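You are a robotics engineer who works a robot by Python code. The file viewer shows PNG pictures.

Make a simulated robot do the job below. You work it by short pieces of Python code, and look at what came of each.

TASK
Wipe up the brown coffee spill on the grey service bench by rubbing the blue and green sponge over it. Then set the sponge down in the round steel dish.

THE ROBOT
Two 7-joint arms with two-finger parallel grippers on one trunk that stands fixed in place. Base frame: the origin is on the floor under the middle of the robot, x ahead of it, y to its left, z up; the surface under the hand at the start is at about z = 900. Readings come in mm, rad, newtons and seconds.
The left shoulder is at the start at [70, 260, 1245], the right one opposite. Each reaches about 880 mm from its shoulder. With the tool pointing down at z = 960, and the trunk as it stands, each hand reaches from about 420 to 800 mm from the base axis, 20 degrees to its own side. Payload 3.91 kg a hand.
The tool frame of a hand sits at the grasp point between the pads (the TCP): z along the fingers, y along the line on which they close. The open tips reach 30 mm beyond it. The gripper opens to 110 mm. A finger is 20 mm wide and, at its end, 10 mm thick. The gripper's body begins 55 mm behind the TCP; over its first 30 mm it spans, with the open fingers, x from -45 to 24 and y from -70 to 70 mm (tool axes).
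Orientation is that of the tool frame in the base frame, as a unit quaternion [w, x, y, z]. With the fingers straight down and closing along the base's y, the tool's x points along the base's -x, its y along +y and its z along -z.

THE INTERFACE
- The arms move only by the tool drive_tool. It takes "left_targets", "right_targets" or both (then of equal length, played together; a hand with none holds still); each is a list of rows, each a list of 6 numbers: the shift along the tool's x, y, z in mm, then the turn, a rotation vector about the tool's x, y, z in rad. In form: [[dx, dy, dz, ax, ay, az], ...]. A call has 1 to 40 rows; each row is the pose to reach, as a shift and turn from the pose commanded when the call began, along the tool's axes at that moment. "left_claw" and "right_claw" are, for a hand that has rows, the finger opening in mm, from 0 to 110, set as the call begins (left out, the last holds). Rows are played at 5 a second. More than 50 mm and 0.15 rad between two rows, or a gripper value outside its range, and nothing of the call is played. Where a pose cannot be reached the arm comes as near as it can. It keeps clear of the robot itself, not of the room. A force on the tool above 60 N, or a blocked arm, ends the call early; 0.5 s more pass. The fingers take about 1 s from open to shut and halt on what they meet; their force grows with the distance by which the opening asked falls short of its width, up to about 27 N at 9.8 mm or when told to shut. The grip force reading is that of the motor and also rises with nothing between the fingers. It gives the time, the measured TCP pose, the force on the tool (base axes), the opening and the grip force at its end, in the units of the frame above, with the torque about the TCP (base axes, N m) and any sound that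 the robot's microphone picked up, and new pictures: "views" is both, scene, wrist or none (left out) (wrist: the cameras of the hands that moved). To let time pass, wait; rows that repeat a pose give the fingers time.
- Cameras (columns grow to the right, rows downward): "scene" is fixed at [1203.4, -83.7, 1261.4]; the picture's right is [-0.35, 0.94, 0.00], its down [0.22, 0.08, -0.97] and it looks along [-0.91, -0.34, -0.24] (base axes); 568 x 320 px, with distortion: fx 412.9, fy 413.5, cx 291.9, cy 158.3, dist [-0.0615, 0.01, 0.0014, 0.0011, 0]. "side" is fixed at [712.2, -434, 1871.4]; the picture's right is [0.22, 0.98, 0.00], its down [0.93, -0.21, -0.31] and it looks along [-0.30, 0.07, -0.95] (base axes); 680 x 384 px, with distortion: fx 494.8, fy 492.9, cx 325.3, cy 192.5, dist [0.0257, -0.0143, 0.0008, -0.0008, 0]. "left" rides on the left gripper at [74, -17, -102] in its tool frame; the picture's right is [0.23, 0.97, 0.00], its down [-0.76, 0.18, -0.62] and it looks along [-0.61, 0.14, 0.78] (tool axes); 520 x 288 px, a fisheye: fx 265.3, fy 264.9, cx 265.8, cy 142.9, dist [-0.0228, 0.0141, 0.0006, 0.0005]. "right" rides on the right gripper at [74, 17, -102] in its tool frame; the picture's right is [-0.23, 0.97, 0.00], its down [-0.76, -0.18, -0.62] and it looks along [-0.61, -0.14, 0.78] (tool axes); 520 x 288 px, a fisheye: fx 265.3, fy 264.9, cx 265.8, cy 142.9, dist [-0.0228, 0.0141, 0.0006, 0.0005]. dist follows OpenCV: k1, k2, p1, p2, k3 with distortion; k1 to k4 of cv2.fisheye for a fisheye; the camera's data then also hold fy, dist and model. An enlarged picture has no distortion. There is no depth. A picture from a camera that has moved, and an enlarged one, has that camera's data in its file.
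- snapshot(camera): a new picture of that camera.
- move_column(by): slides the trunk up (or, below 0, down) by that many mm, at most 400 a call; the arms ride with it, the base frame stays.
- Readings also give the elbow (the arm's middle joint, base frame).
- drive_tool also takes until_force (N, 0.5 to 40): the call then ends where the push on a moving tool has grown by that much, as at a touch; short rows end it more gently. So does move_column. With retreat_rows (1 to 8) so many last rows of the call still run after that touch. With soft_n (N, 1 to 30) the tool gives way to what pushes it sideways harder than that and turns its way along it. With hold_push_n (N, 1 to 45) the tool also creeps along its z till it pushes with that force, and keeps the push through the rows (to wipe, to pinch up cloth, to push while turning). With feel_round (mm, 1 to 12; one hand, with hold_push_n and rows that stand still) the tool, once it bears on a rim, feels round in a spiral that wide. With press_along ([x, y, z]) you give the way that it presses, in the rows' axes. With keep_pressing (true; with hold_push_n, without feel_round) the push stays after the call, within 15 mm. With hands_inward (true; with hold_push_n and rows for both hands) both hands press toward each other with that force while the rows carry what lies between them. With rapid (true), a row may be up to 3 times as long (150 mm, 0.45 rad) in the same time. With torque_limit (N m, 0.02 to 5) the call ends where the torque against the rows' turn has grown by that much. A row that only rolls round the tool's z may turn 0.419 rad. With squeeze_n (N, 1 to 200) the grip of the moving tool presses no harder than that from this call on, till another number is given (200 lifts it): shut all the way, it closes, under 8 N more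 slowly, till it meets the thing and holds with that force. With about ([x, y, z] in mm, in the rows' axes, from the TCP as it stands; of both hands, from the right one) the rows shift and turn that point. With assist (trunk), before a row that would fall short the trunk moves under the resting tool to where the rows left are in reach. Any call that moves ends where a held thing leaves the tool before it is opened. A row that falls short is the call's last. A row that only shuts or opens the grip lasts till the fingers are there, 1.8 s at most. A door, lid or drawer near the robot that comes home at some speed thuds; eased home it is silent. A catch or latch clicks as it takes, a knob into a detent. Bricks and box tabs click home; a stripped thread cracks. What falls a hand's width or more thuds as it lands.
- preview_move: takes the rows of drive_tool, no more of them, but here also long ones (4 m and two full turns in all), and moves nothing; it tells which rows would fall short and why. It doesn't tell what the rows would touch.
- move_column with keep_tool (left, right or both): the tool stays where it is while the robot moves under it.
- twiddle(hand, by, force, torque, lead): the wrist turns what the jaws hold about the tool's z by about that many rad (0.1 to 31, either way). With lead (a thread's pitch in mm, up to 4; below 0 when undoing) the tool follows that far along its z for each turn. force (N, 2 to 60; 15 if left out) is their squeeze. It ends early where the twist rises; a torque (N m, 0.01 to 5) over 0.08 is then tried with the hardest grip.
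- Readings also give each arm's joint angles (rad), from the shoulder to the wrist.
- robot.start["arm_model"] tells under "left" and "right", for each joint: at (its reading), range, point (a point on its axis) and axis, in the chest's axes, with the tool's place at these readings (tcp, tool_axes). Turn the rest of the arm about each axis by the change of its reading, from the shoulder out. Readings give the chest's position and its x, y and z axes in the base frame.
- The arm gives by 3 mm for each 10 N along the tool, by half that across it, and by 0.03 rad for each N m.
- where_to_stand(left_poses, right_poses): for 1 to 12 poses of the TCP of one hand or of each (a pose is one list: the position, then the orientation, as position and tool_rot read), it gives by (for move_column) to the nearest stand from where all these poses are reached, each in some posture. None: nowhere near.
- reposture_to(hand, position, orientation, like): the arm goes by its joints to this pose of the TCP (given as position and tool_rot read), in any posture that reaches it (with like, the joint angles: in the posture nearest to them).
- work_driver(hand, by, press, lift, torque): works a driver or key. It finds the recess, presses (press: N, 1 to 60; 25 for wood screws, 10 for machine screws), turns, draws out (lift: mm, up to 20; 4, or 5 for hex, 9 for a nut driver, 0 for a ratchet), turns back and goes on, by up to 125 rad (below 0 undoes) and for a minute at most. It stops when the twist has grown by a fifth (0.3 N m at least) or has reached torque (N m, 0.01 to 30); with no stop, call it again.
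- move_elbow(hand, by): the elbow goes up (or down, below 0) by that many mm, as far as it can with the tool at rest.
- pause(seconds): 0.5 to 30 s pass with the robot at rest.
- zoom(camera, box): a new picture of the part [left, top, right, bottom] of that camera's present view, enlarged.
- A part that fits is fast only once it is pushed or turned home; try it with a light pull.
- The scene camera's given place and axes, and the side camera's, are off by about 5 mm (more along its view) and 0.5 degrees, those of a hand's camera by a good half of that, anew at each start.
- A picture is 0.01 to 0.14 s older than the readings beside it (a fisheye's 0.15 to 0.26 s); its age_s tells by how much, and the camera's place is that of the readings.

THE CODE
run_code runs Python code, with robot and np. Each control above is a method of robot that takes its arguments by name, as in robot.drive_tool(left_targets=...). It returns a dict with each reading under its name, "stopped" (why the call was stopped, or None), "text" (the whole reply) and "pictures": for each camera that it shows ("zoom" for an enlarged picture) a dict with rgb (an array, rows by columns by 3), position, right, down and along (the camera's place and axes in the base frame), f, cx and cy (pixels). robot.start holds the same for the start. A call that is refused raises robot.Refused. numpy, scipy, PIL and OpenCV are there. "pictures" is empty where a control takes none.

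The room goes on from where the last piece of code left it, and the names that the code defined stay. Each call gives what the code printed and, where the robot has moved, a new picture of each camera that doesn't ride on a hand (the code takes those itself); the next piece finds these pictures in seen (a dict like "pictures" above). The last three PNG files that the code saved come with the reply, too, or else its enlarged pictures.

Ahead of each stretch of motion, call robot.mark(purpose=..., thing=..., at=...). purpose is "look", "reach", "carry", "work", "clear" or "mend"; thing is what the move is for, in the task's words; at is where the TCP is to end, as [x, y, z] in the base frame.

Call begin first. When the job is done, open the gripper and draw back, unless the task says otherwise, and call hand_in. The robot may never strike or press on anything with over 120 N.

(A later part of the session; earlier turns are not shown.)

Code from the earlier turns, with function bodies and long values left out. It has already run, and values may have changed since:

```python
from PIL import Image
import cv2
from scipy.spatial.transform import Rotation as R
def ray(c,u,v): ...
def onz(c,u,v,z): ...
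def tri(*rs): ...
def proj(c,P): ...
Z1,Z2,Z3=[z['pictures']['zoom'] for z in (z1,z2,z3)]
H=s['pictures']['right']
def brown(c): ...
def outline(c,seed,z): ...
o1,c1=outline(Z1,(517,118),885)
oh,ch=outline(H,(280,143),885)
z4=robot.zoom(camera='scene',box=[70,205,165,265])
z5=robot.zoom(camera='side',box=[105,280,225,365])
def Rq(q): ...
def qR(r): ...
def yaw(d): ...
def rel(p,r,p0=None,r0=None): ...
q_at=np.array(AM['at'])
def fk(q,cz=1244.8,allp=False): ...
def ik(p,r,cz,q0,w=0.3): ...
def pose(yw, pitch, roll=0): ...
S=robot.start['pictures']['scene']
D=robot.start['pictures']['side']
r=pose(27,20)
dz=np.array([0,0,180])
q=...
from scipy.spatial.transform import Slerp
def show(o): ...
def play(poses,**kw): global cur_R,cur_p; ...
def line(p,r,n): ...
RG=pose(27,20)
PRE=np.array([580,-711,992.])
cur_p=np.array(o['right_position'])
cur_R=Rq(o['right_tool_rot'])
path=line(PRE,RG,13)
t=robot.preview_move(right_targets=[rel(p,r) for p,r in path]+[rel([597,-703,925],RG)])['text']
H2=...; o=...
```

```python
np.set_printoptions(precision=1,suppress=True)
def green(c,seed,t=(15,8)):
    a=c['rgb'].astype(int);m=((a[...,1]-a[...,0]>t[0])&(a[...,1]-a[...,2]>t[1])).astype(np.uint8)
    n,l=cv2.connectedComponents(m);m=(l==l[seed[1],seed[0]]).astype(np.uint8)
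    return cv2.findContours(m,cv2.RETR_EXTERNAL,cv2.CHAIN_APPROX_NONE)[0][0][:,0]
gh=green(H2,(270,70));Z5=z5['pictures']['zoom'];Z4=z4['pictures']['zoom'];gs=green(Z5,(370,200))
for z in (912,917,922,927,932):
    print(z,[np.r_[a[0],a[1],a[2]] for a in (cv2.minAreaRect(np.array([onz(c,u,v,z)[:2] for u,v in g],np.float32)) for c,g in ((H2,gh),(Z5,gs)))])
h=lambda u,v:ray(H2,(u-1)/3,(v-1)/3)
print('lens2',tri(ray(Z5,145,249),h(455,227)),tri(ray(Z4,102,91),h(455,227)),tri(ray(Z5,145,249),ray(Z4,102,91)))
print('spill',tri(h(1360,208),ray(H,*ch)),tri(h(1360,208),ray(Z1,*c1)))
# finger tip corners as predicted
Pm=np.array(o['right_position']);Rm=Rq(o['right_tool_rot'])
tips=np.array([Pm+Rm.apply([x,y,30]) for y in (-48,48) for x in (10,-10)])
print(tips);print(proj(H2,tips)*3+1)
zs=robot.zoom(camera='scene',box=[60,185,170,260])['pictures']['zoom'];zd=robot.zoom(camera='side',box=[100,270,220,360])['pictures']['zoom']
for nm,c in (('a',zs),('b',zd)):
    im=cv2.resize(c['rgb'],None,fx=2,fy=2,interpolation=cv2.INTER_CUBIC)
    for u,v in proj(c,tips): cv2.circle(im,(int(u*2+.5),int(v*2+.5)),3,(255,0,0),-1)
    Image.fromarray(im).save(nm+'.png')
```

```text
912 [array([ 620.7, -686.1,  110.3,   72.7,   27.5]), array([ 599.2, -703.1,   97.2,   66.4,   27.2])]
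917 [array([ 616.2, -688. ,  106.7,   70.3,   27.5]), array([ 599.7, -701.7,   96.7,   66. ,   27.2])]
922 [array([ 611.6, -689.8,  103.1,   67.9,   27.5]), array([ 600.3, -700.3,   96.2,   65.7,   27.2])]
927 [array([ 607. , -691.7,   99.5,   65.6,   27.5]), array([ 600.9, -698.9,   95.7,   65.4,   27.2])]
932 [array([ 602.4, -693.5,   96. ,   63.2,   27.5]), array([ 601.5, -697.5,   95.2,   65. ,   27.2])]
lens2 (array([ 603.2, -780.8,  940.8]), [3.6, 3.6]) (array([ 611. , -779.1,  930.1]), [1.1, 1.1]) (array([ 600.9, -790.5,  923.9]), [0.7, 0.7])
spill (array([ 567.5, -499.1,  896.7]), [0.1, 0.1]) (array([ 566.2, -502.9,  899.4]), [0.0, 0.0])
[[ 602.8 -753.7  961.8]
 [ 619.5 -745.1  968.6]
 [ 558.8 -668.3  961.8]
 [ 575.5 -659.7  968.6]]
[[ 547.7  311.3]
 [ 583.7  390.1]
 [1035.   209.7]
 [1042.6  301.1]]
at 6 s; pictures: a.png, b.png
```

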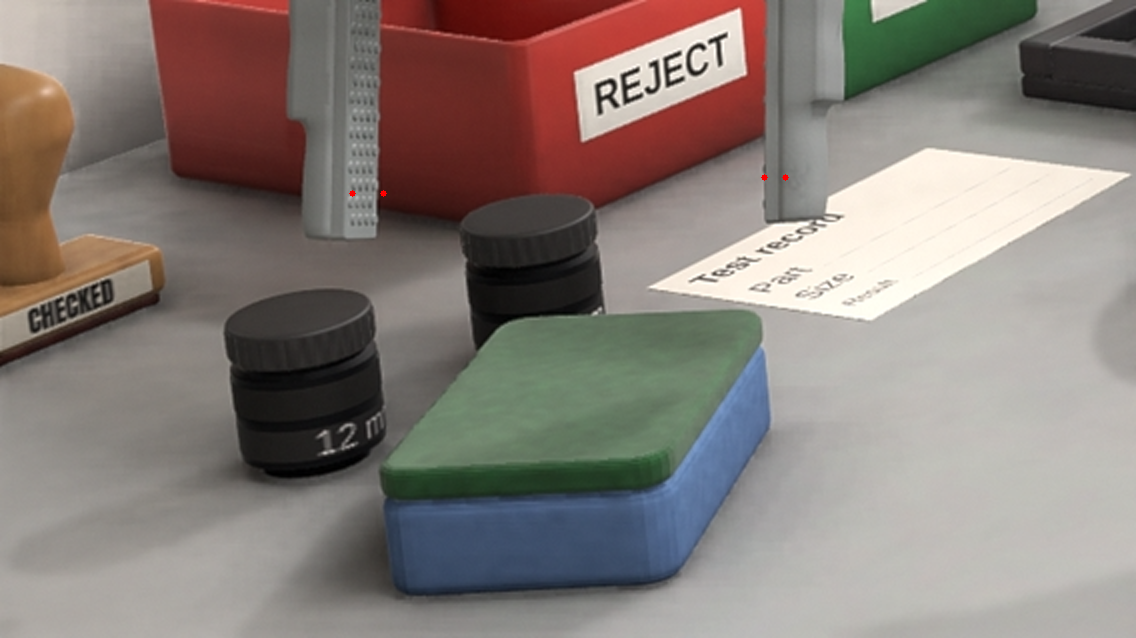

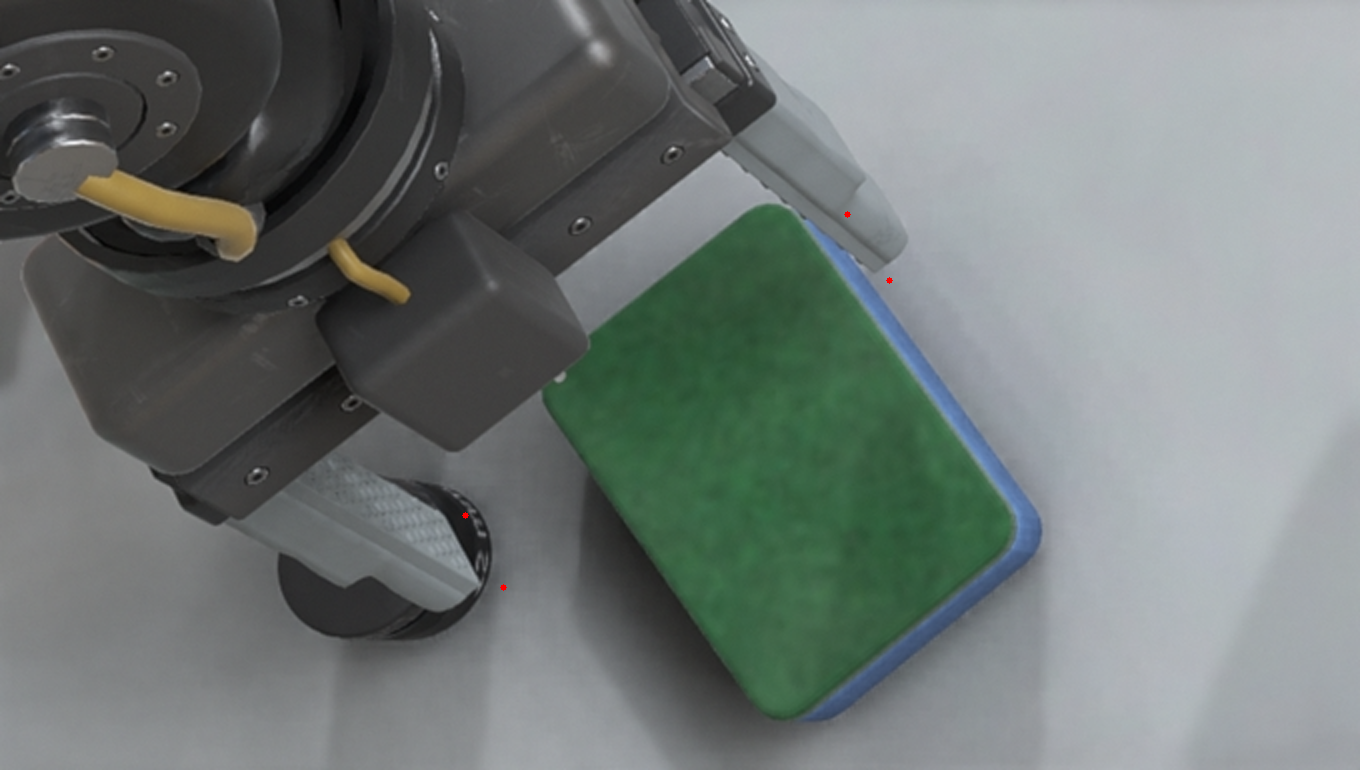

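```python
GP=np.array([598,-696.5,938.5])
robot.mark(purpose='reach',thing='blue and green sponge',at=GP.tolist())
o=play(line(GP,RG,5))
if o['stopped'] is None and np.linalg.norm(np.array(o['right_position'])-GP)<4:
    o=play([(GP,RG)],right_claw=0,squeeze_n=18);print(o['text'])
H3=robot.snapshot(camera='right')['pictures']['right']
Image.fromarray(H3['rgb']).resize((1040,576),Image.LANCZOS).save('r.png')
Image.fromarray(robot.zoom(camera='scene',box=[60,185,170,260])['pictures']['zoom']['rgb']).resize((1136,640),Image.LANCZOS).save('a.png')
```

```text
None t 7.8 p [598.9, -696.7, 939.1] q [0.169, -0.231, 0.957, 0.04] F [-0.6, -0.2, 0.4] T [0.02, -0.02, -0.03] w 95.9 g 0.0 j [-1.063, 2.334, 0.201, 0.616, -0.572, 1.147, 1.421] chest [1.8, -0.0, 1065.2]
None t 11.2 p [597.9, -697.5, 940.3] q [0.17, -0.232, 0.957, 0.039] F [1.0, 0.4, 2.7] T [-0.02, -0.03, 0.02] w 32.1 g 11.4 j [-1.066, 2.334, 0.201, 0.609, -0.569, 1.15, 1.422] chest [1.4, 0.3, 1065.2]
clock: 11.2
left_position: [385.7, -23.6, 1038.8]
left_tool_rot: [0.0, 0.001, 1.0, 0.0]
left_contact_force: [-0.5, 0.1, -0.4]
left_mean force: [-0.04, 0.01, 0.06]
left_wrist_torque: [0.0, 0.03, 0.0]
left_width: 109.9
left_grasp_force: 0.1
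left_joint angles: [2.389, -0.016, -1.74, 1.834, -1.136, 0.737, -2.768]
left_elbow: [334.2, 223.7, 1337.5]
right_position: [597.9, -697.5, 940.3]
right_tool_rot: [0.17, -0.232, 0.957, 0.039]
right_contact_force: [1.0, 0.4, 2.7]
right_mean force: [0.15, 0.0, 1.15]
right_wrist_torque: [-0.02, -0.03, 0.02]
right_width: 32.1
right_grasp_force: 11.4
right_joint angles: [-1.066, 2.334, 0.201, 0.609, -0.569, 1.15, 1.422]
right_elbow: [318.8, -527.8, 1165.9]
right joints allow a turn about the tool's z of: [1.745, -5.585]
trunk travel left (down, up): [-575.0, 365.0]
chest position: [1.4, 0.3, 1065.2]
chest axes: [[1.0, 0.0, 0.0001], [0.0, 1.0, -0.0001], [-0.0001, 0.0001, 1.0]]
at 11 s; pictures: scene, side, r.png, a.png
```

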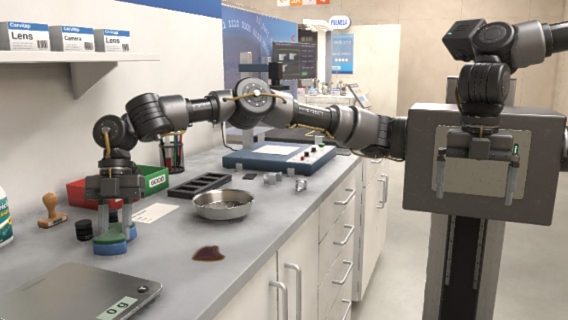

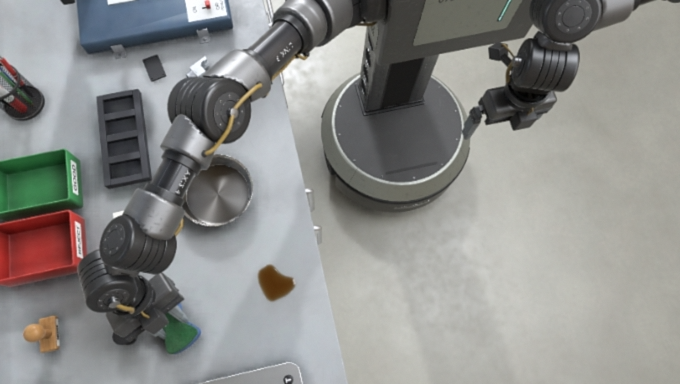

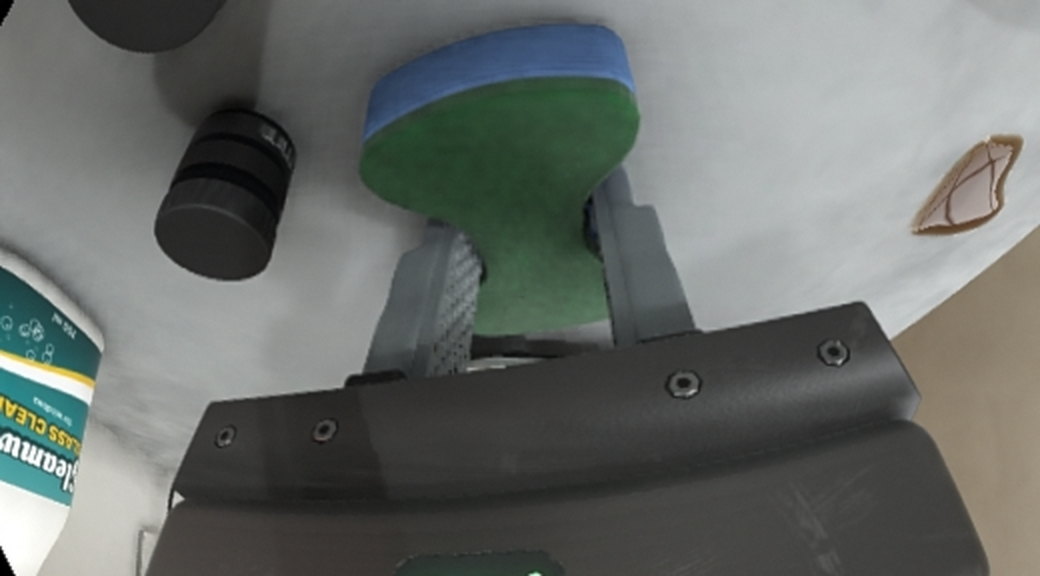

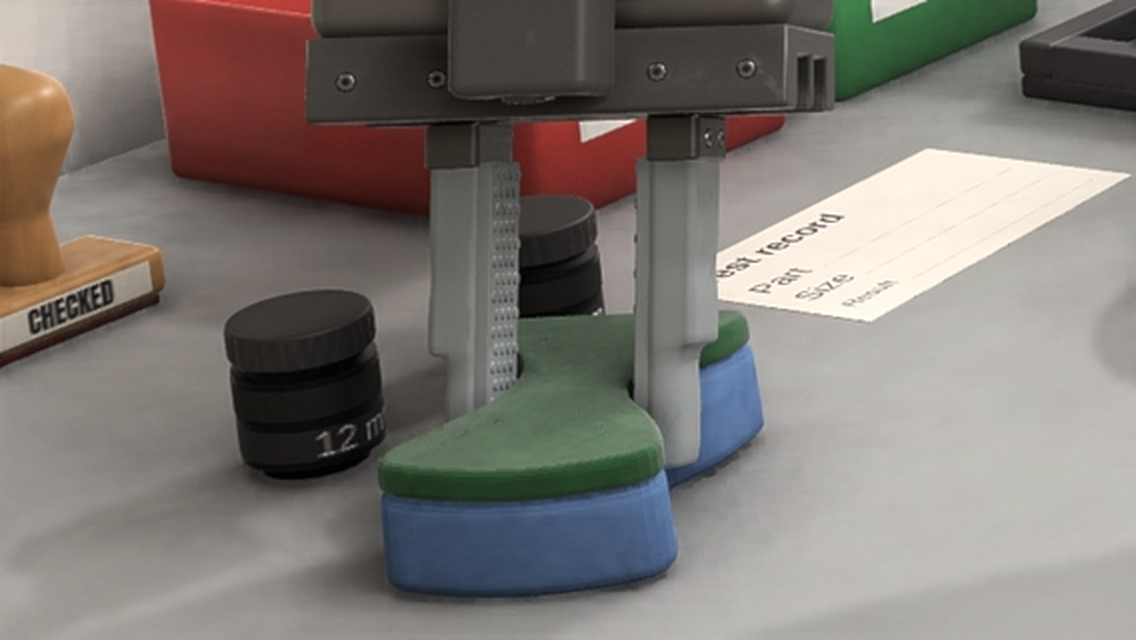

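```python
o1,c1=outline(Z1,(517,118),898);oh,ch=outline(H,(280,143),898)
for oo in (o1,oh): print(oo.min(0),oo.max(0),oo.mean(0))
def bez(P,n,r1=None):
    from math import comb
    P=np.array(P,float);k=len(P)-1
    u=np.linspace(0,1,400);B=sum(comb(k,i)*(u**i*(1-u)**(k-i))[:,None]*P[i] for i in range(k+1))
    L=np.r_[0,np.cumsum(np.linalg.norm(np.diff(B,axis=0),axis=1))]
    s=np.clip((1-np.cos(np.pi*np.arange(1,n+1)/n))/2,0,1)
    sl=Slerp([0,1],R.concatenate([cur_R,cur_R if r1 is None else r1]))
    return [(np.array([np.interp(a*L[-1],L,B[:,j]) for j in range(3)]),sl(a)) for a in s]
C=np.array([562,-503.]);W0=np.array([C[0]+56,C[1],942])
robot.mark(purpose='carry',thing='blue and green sponge',at=W0.tolist())
o=play(bez([cur_p,cur_p+[0,5,60],W0+[0,-5,55],W0],12))
H4=robot.snapshot(camera='right')['pictures']['right']
Image.fromarray(H4['rgb']).resize((1040,576),Image.LANCZOS).save('r.png')
Image.fromarray(robot.zoom(camera='scene',box=[135,215,265,295])['pictures']['zoom']['rgb']).resize((1136,640),Image.LANCZOS).save('a.png')
```

```text
[ 528.5 -531.6  898. ] [ 597.9 -466.3  898. ] [ 565.2 -502.4  898. ]
[ 531.6 -527.2  898. ] [ 598.8 -461.1  898. ] [ 567.  -497.7  898. ]
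None t 13.9 p [618.7, -504.6, 944.7] q [0.168, -0.23, 0.958, 0.04] F [-0.1, -0.3, 1.7] T [0.01, 0.01, 0.01] w 26.4 g 14.9 j [-0.81, 2.351, 0.469, 1.346, -0.771, 0.592, 1.721] chest [1.2, 0.3, 1065.3]
at 14 s; pictures: scene, side, r.png, a.png
```

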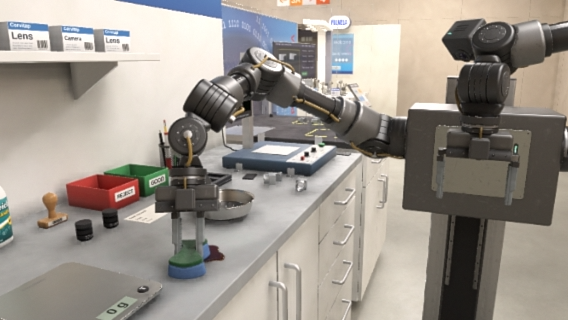

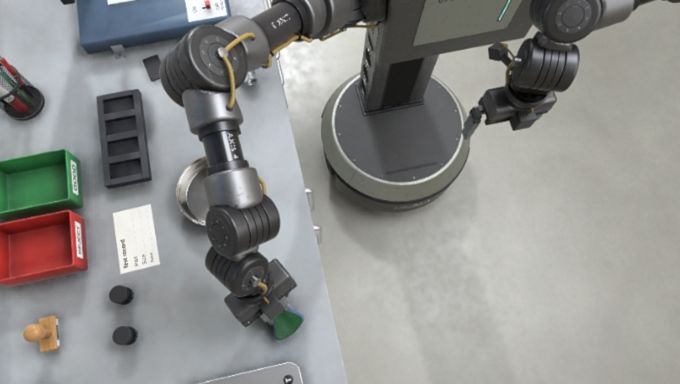

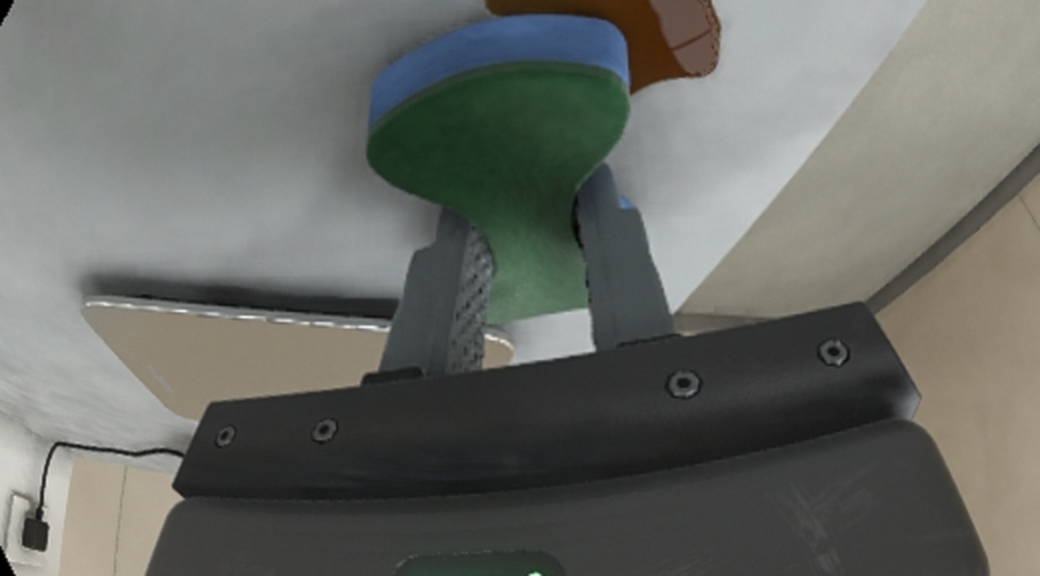

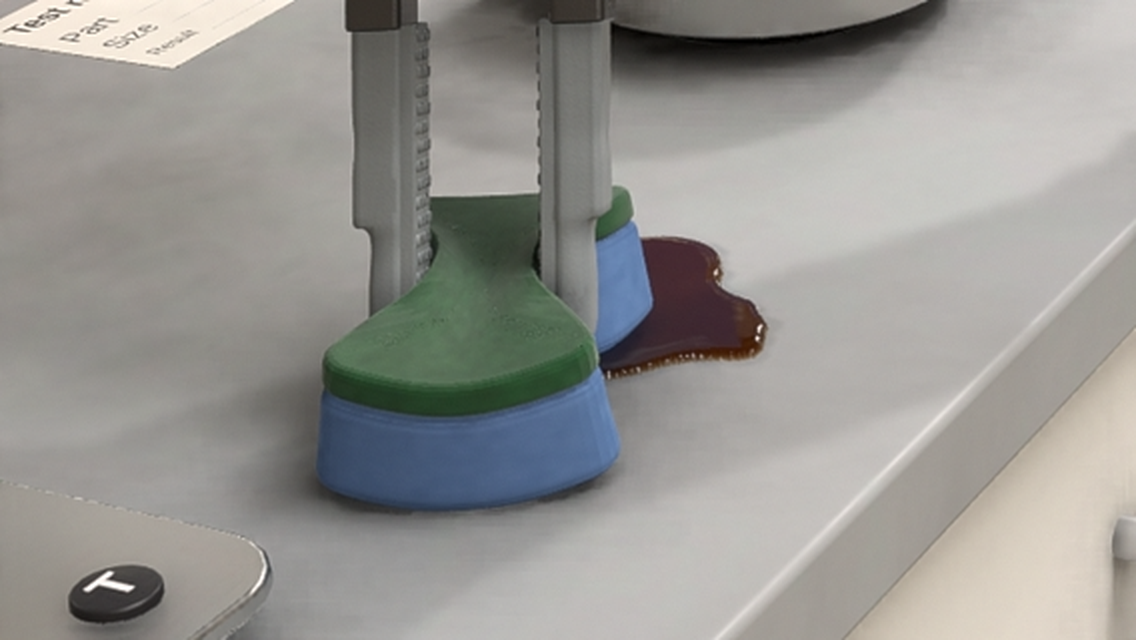

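```python
DOWN=[float(x) for x in RG.inv().apply([0,0,-1])]
th=np.arange(1,36)*2*np.pi/14
z0=cur_p[2]
path=[(np.array([C[0]+56*np.cos(a),C[1]+1+13*np.sin(a),z0]),RG) for a in np.r_[0.08,0.2,th]]
robot.mark(purpose='work',thing='brown coffee spill',at=[float(path[-1][0][0]),float(path[-1][0][1]),938.])
o=play(path,hold_push_n=5,press_along=DOWN);print(o['text'])
def look():
    H4=robot.snapshot(camera='right')['pictures']['right']
    Image.fromarray(H4['rgb']).resize((1040,576),Image.LANCZOS).save('r.png')
    Image.fromarray(robot.zoom(camera='scene',box=[135,205,275,290])['pictures']['zoom']['rgb']).resize((1136,640),Image.LANCZOS).save('a.png')
    Image.fromarray(robot.zoom(camera='side',box=[190,225,360,340])['pictures']['zoom']['rgb']).resize((1020,577),Image.LANCZOS).save('b.png')
    return H4
H4=look()
```

```text
None t 21.7 p [507.1, -501.8, 939.1] q [0.17, -0.231, 0.957, 0.04] F [2.1, 1.5, 4.4] T [0.04, -0.07, -0.03] w 26.7 g 15.4 j [-0.483, 2.094, 0.377, 1.798, -0.92, 0.37, 1.751] chest [-1.3, -0.5, 1065.2]
clock: 21.7
left_position: [387.4, -23.5, 1037.5]
left_tool_rot: [0.0, 0.001, 1.0, 0.0]
left_contact_force: [0.2, 0.0, -0.9]
left_wrist_torque: [0.0, 0.02, -0.01]
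left_width: 109.9
left_grasp_force: 0.0
left_joint angles: [2.388, -0.016, -1.74, 1.834, -1.136, 0.737, -2.768]
left_elbow: [334.2, 223.7, 1337.5]
right_position: [507.1, -501.8, 939.1]
right_tool_rot: [0.17, -0.231, 0.957, 0.04]
right_contact_force: [2.1, 1.5, 4.4]
right_wrist_torque: [0.04, -0.07, -0.03]
right_width: 26.7
right_grasp_force: 15.4
right_joint angles: [-0.483, 2.094, 0.377, 1.798, -0.92, 0.37, 1.751]
right_elbow: [186.9, -584.6, 1227.0]
right joints allow a turn about the tool's z of: [1.222, -5.061]
trunk travel left (down, up): [-575.0, 365.0]
chest position: [-1.3, -0.5, 1065.2]
chest axes: [[1.0, 0.0002, 0.0001], [-0.0002, 1.0, -0.0003], [-0.0001, 0.0003, 1.0]]
at 22 s; pictures: scene, side, r.png, a.png, b.png
```

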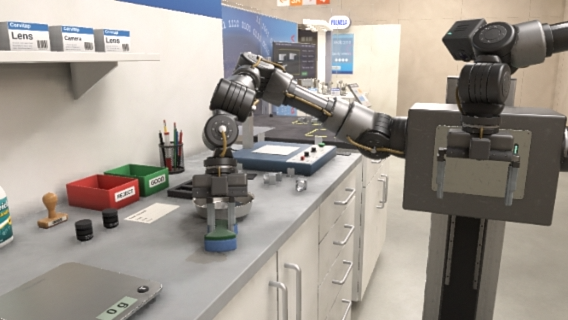

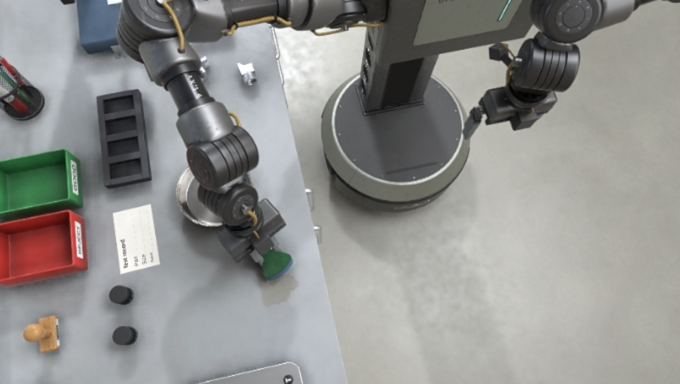

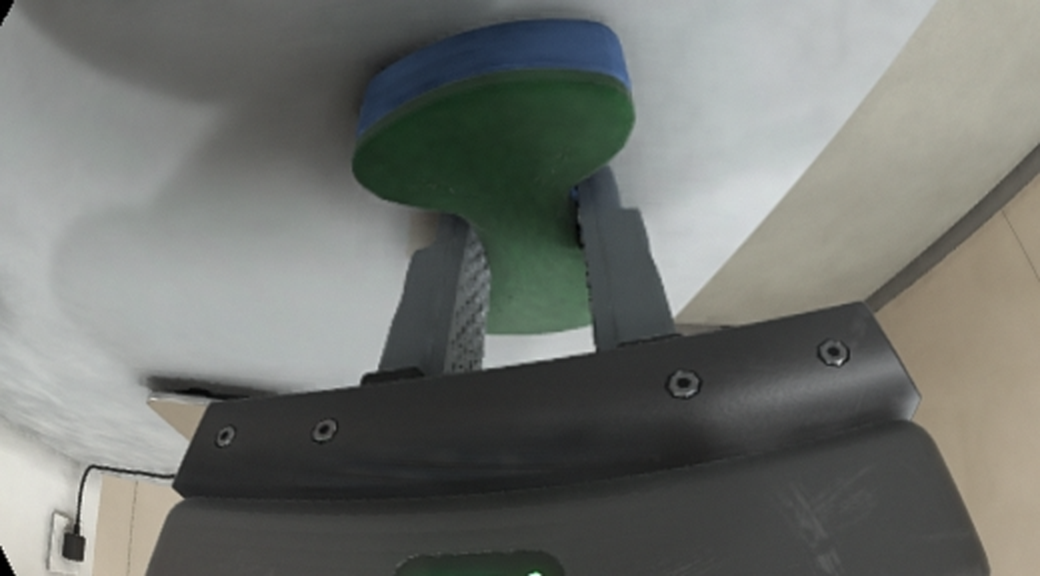

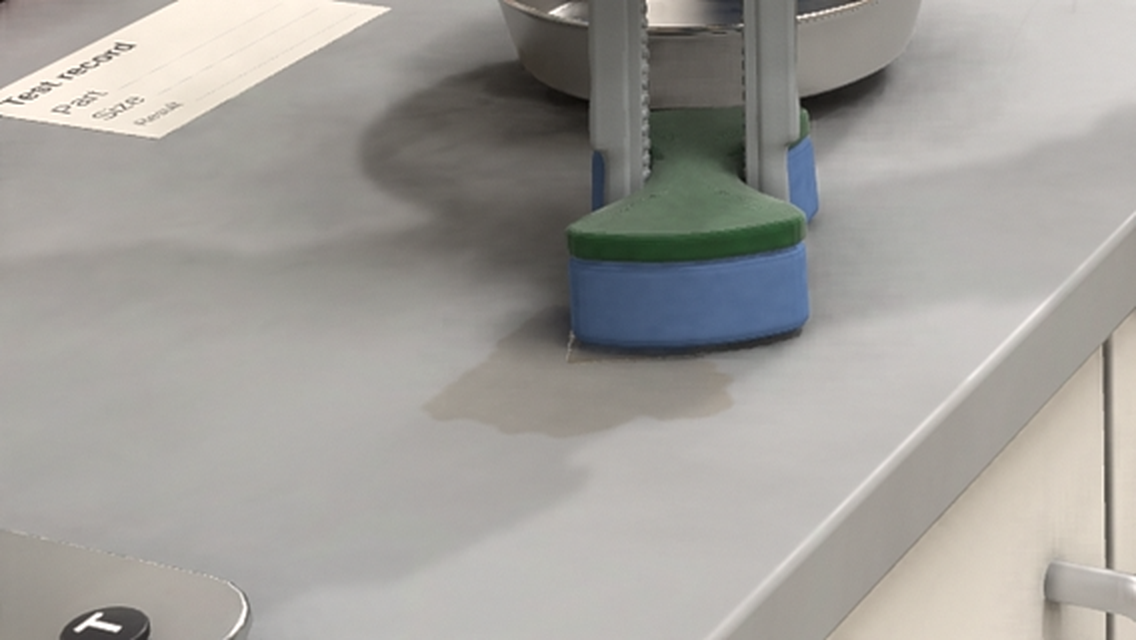

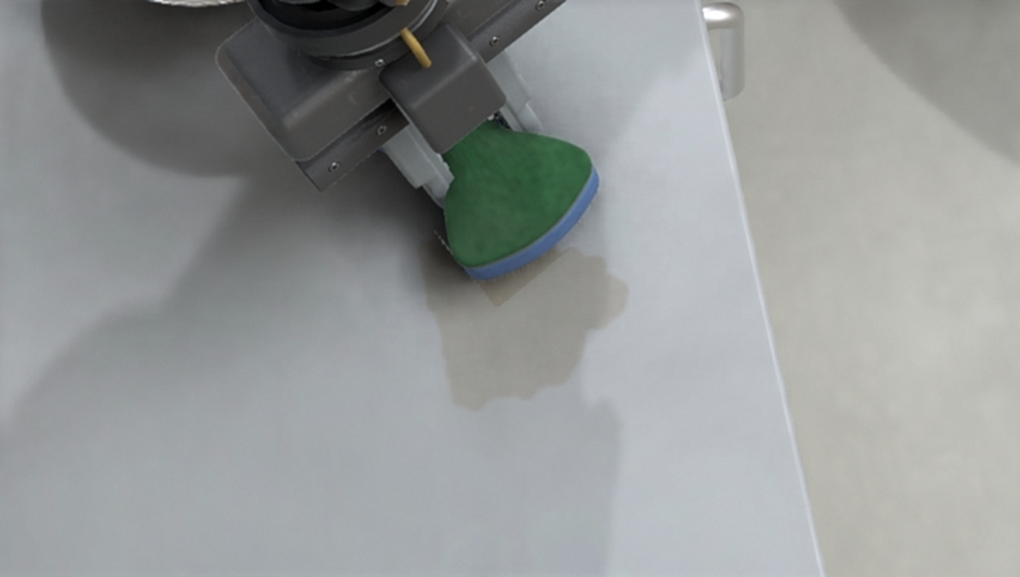

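```python
zb=robot.zoom(camera='side',box=[190,225,360,340])['pictures']['zoom']
print([onz(zb,u/1.5,v/1.5,898)[:2] for u,v in ((425,250),(455,403),(475,408),(565,380),(628,292))])
film1=zb
th=np.pi+np.arange(1,40)*2*np.pi/13
z0=cur_p[2]
path=[(np.array([562+62*np.cos(a),-505+15*np.sin(a),z0]),RG) for a in th]
robot.mark(purpose='work',thing='brown coffee spill',at=[500.,-505.,938.])
o=play(path,hold_push_n=7,press_along=DOWN)
H4=look()
```

```text
[array([ 542.8, -530.9]), array([ 603., -530.]), array([ 606.6, -522.9]), array([ 603.7, -487.1]), array([ 576.1, -456.7])]
None t 30.0 p [499.8, -504.0, 936.8] q [0.172, -0.233, 0.956, 0.042] F [2.5, 2.5, 6.4] T [0.06, -0.11, -0.02] w 26.8 g 15.5 j [-0.461, 2.066, 0.37, 1.815, -0.935, 0.358, 1.737] chest [-1.2, -0.0, 1065.2]
at 30 s; pictures: scene, side, r.png, a.png, b.png
```

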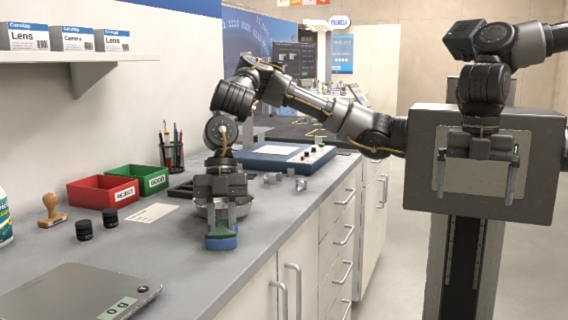

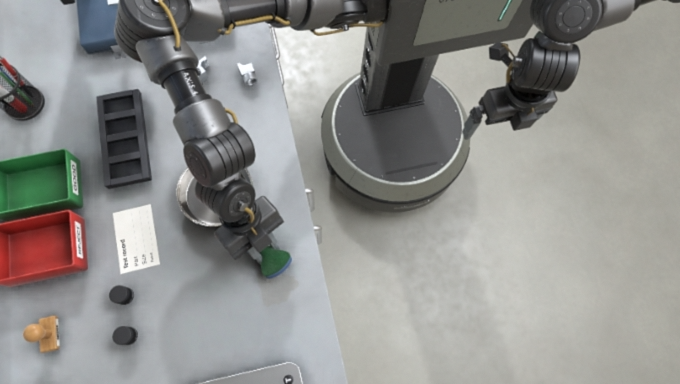

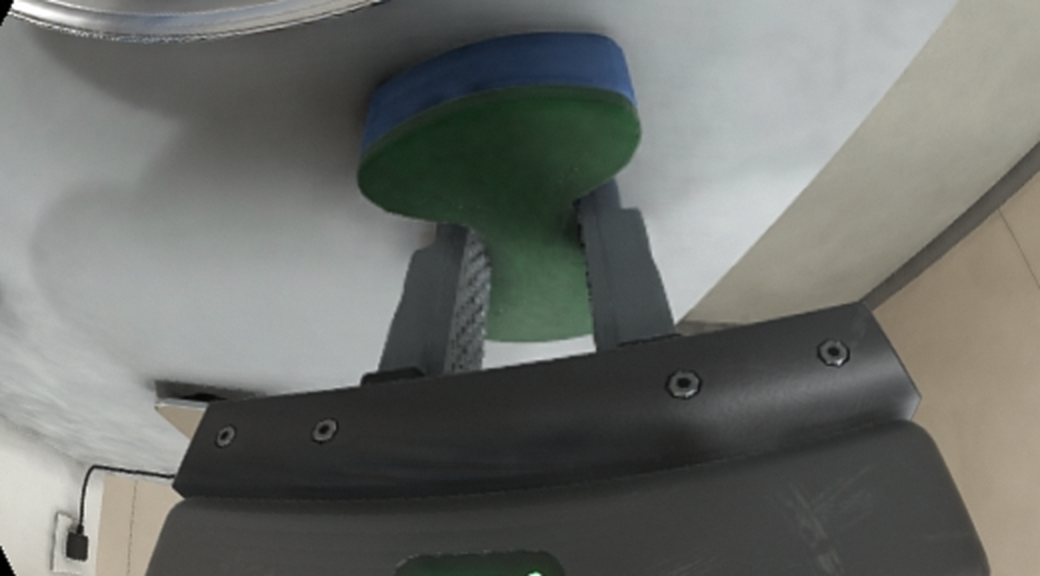

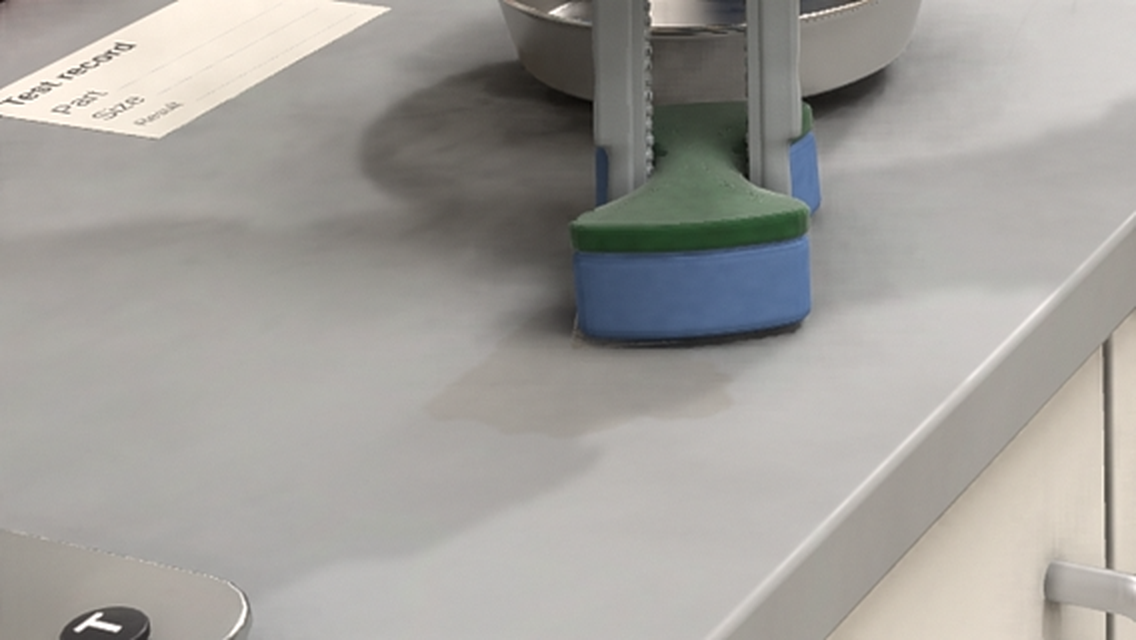

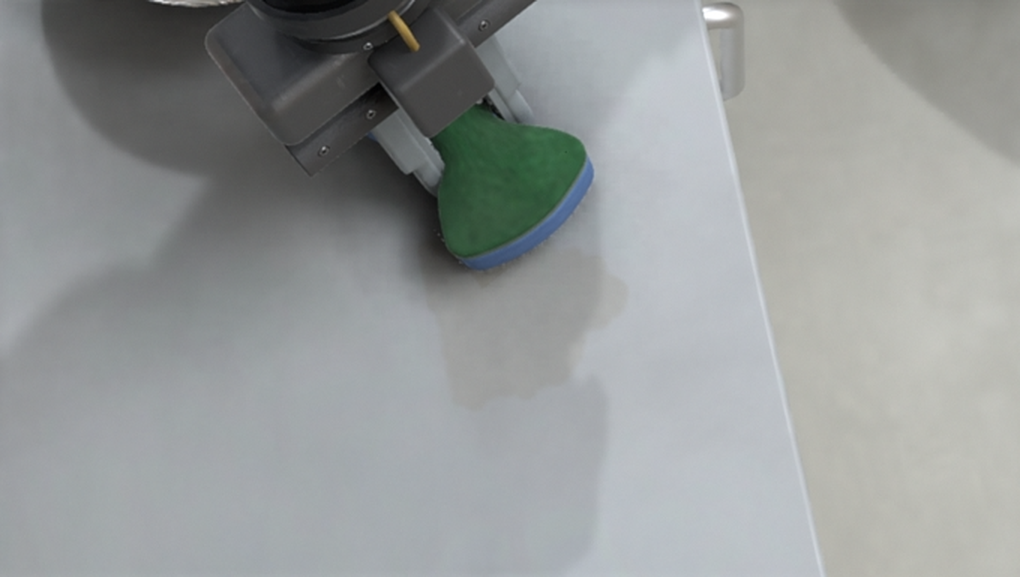

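```python
def tint(c):
    a=cv2.GaussianBlur(c['rgb'].astype(np.float32),(0,0),2.0)
    return (a[...,0]-a[...,2])/(a.mean(2)+1)
def tv(c):
    t=tint(c);return t[215:250,315:365].mean()-0.5*(t[285:320,320:380].mean()+t[215:260,240:280].mean())
def timg(cs):
    Image.fromarray(np.hstack([np.clip((tint(c)[60:340,200:500]-tint(c)[285:320,320:380].mean()+.03)/.15*255,0,255).astype(np.uint8) for c in cs])).resize((450*len(cs),420)).save('t.png')
film2=robot.zoom(camera='side',box=[190,225,360,340])['pictures']['zoom']
print(tv(film1),tv(film2));timg([film1,film2])
```

```text
0.08062193 0.04324312
at 30 s; pictures: t.png
```

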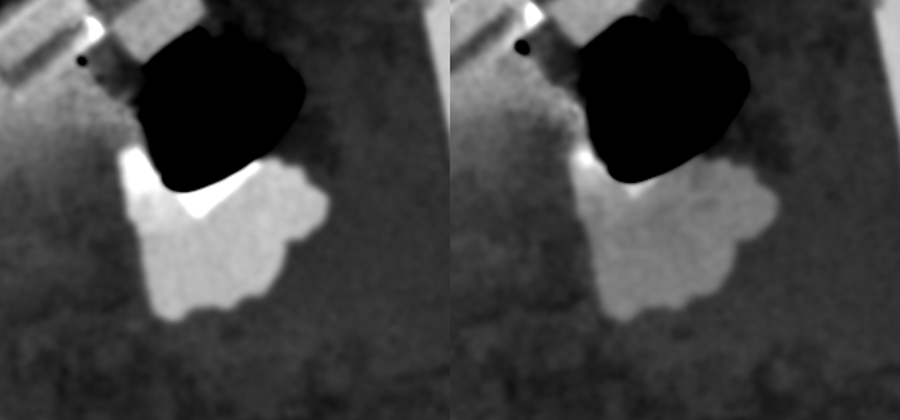

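```python
th=np.pi+np.arange(1,41)*2*np.pi/10
z0=cur_p[2]
amp=np.interp(np.arange(1,41),[0,4,35,40],[62,50,50,62])
path=[(np.array([562+A*np.cos(a),-501+17*np.sin(a),z0]),RG) for a,A in zip(th,amp)]
robot.mark(purpose='work',thing='brown coffee spill',at=[500.,-501.,937.])
o=play(path,hold_push_n=7,press_along=DOWN)
H4=look()
film3=robot.zoom(camera='side',box=[190,225,360,340])['pictures']['zoom']
print(tv(film3));timg([film1,film2,film3])
```

```text
None t 38.6 p [500.2, -501.0, 937.3] q [0.172, -0.233, 0.956, 0.042] F [2.2, 2.4, 6.0] T [0.07, -0.09, -0.01] w 26.8 g 15.6 j [-0.464, 2.068, 0.379, 1.822, -0.941, 0.353, 1.744] chest [-1.0, -0.2, 1065.2]
0.016115695
at 39 s; pictures: scene, side, a.png, b.png, t.png
```

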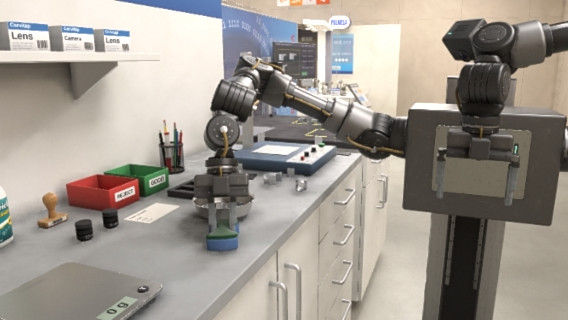

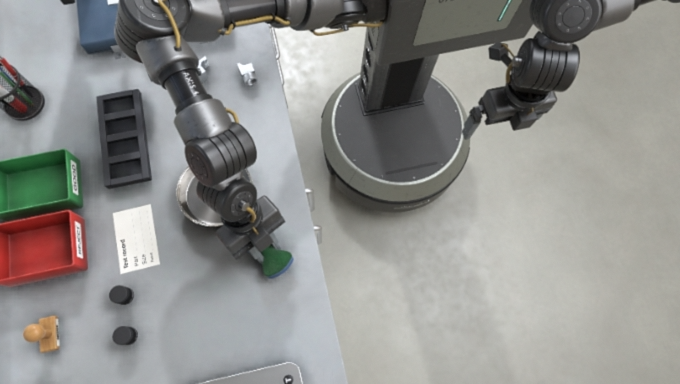

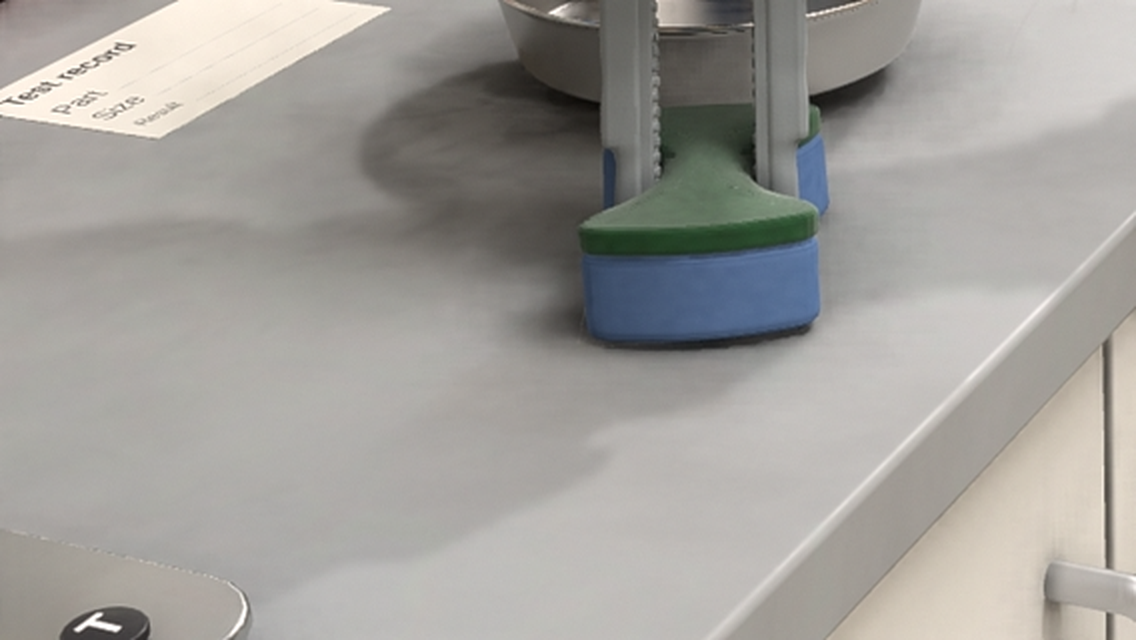

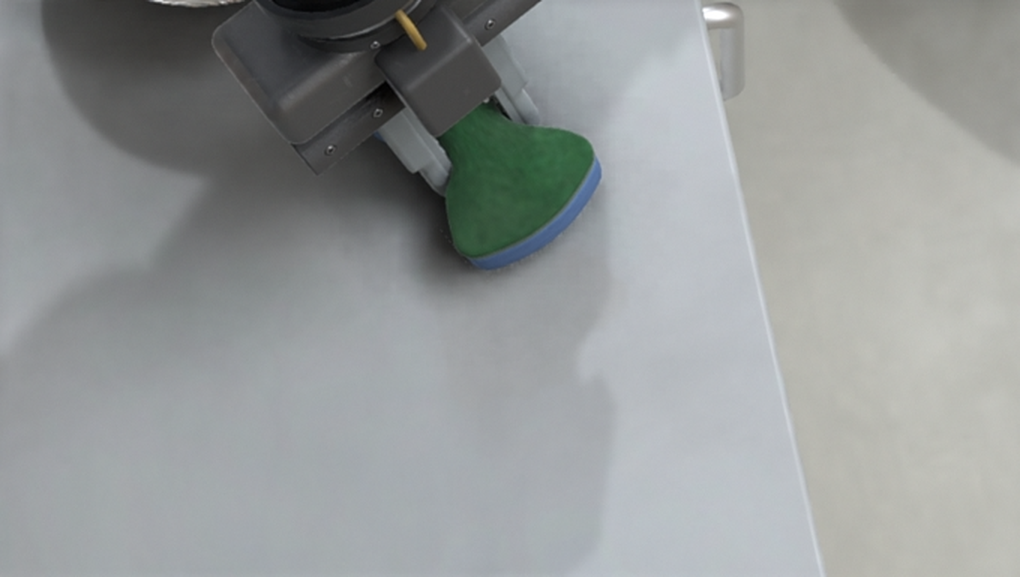

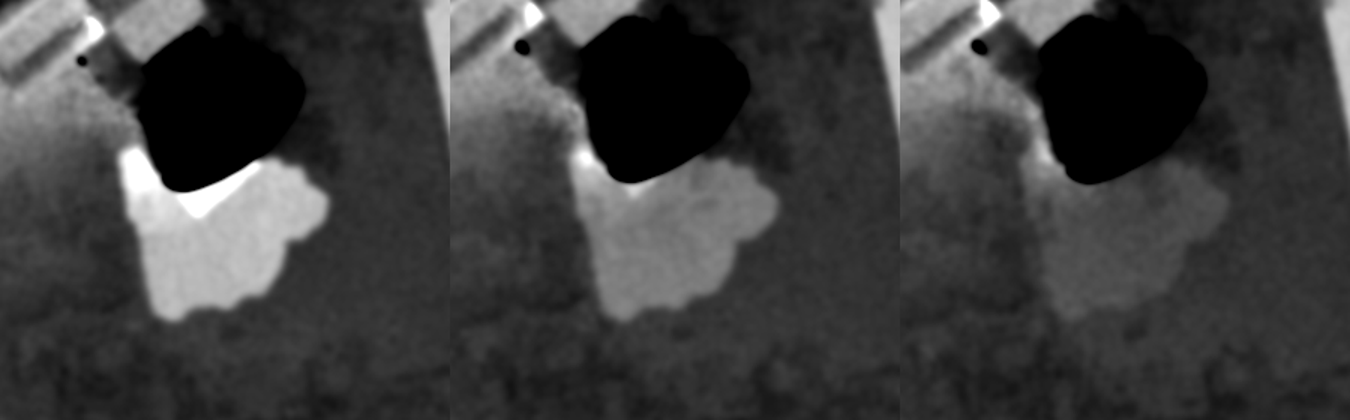

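```python
print(onz(Z3,284,206,900),onz(H,181.75,34.25,900))
AB=np.array([363,-581,990.])
robot.mark(purpose='carry',thing='blue and green sponge',at=[363.,-581.,942.])
path=bez([cur_p,cur_p+[0,0,95],AB+[25,15,45],AB],12,RG)
print(np.array([p for p,r in path]))
t=robot.preview_move(right_targets=[rel(p,r) for p,r in path]+[rel([363,-581,938],RG)])['text'];print(t)
if 'every row' in t:
    o=play(path)
    H5=look()
```

```text
[ 361.8 -582.6  900. ] [ 370.7 -581.8  900. ]
[[ 500.1 -501.   940.9]
 [ 499.3 -501.5  951.5]
 [ 495.6 -503.7  967.9]
 [ 486.1 -509.2  987. ]
 [ 469.4 -518.9 1003.8]
 [ 447.5 -531.6 1014.4]
 [ 423.9 -545.3 1018.2]
 [ 401.8 -558.2 1016. ]
 [ 383.7 -568.8 1009.3]
 [ 371.2 -576.1 1000.5]
 [ 364.8 -579.9  993. ]
 [ 363.  -581.   990. ]]
every row is in reach
None t 41.3 p [363.0, -582.4, 987.5] q [0.17, -0.231, 0.957, 0.04] F [-0.6, -0.5, 0.1] T [0.01, 0.01, 0.0] w 26.2 g 14.4 j [0.414, 2.0, -0.281, 1.92, -1.204, 0.49, 1.466] chest [-1.1, -0.9, 1065.0]
at 41 s; pictures: scene, side, r.png, a.png, b.png
```

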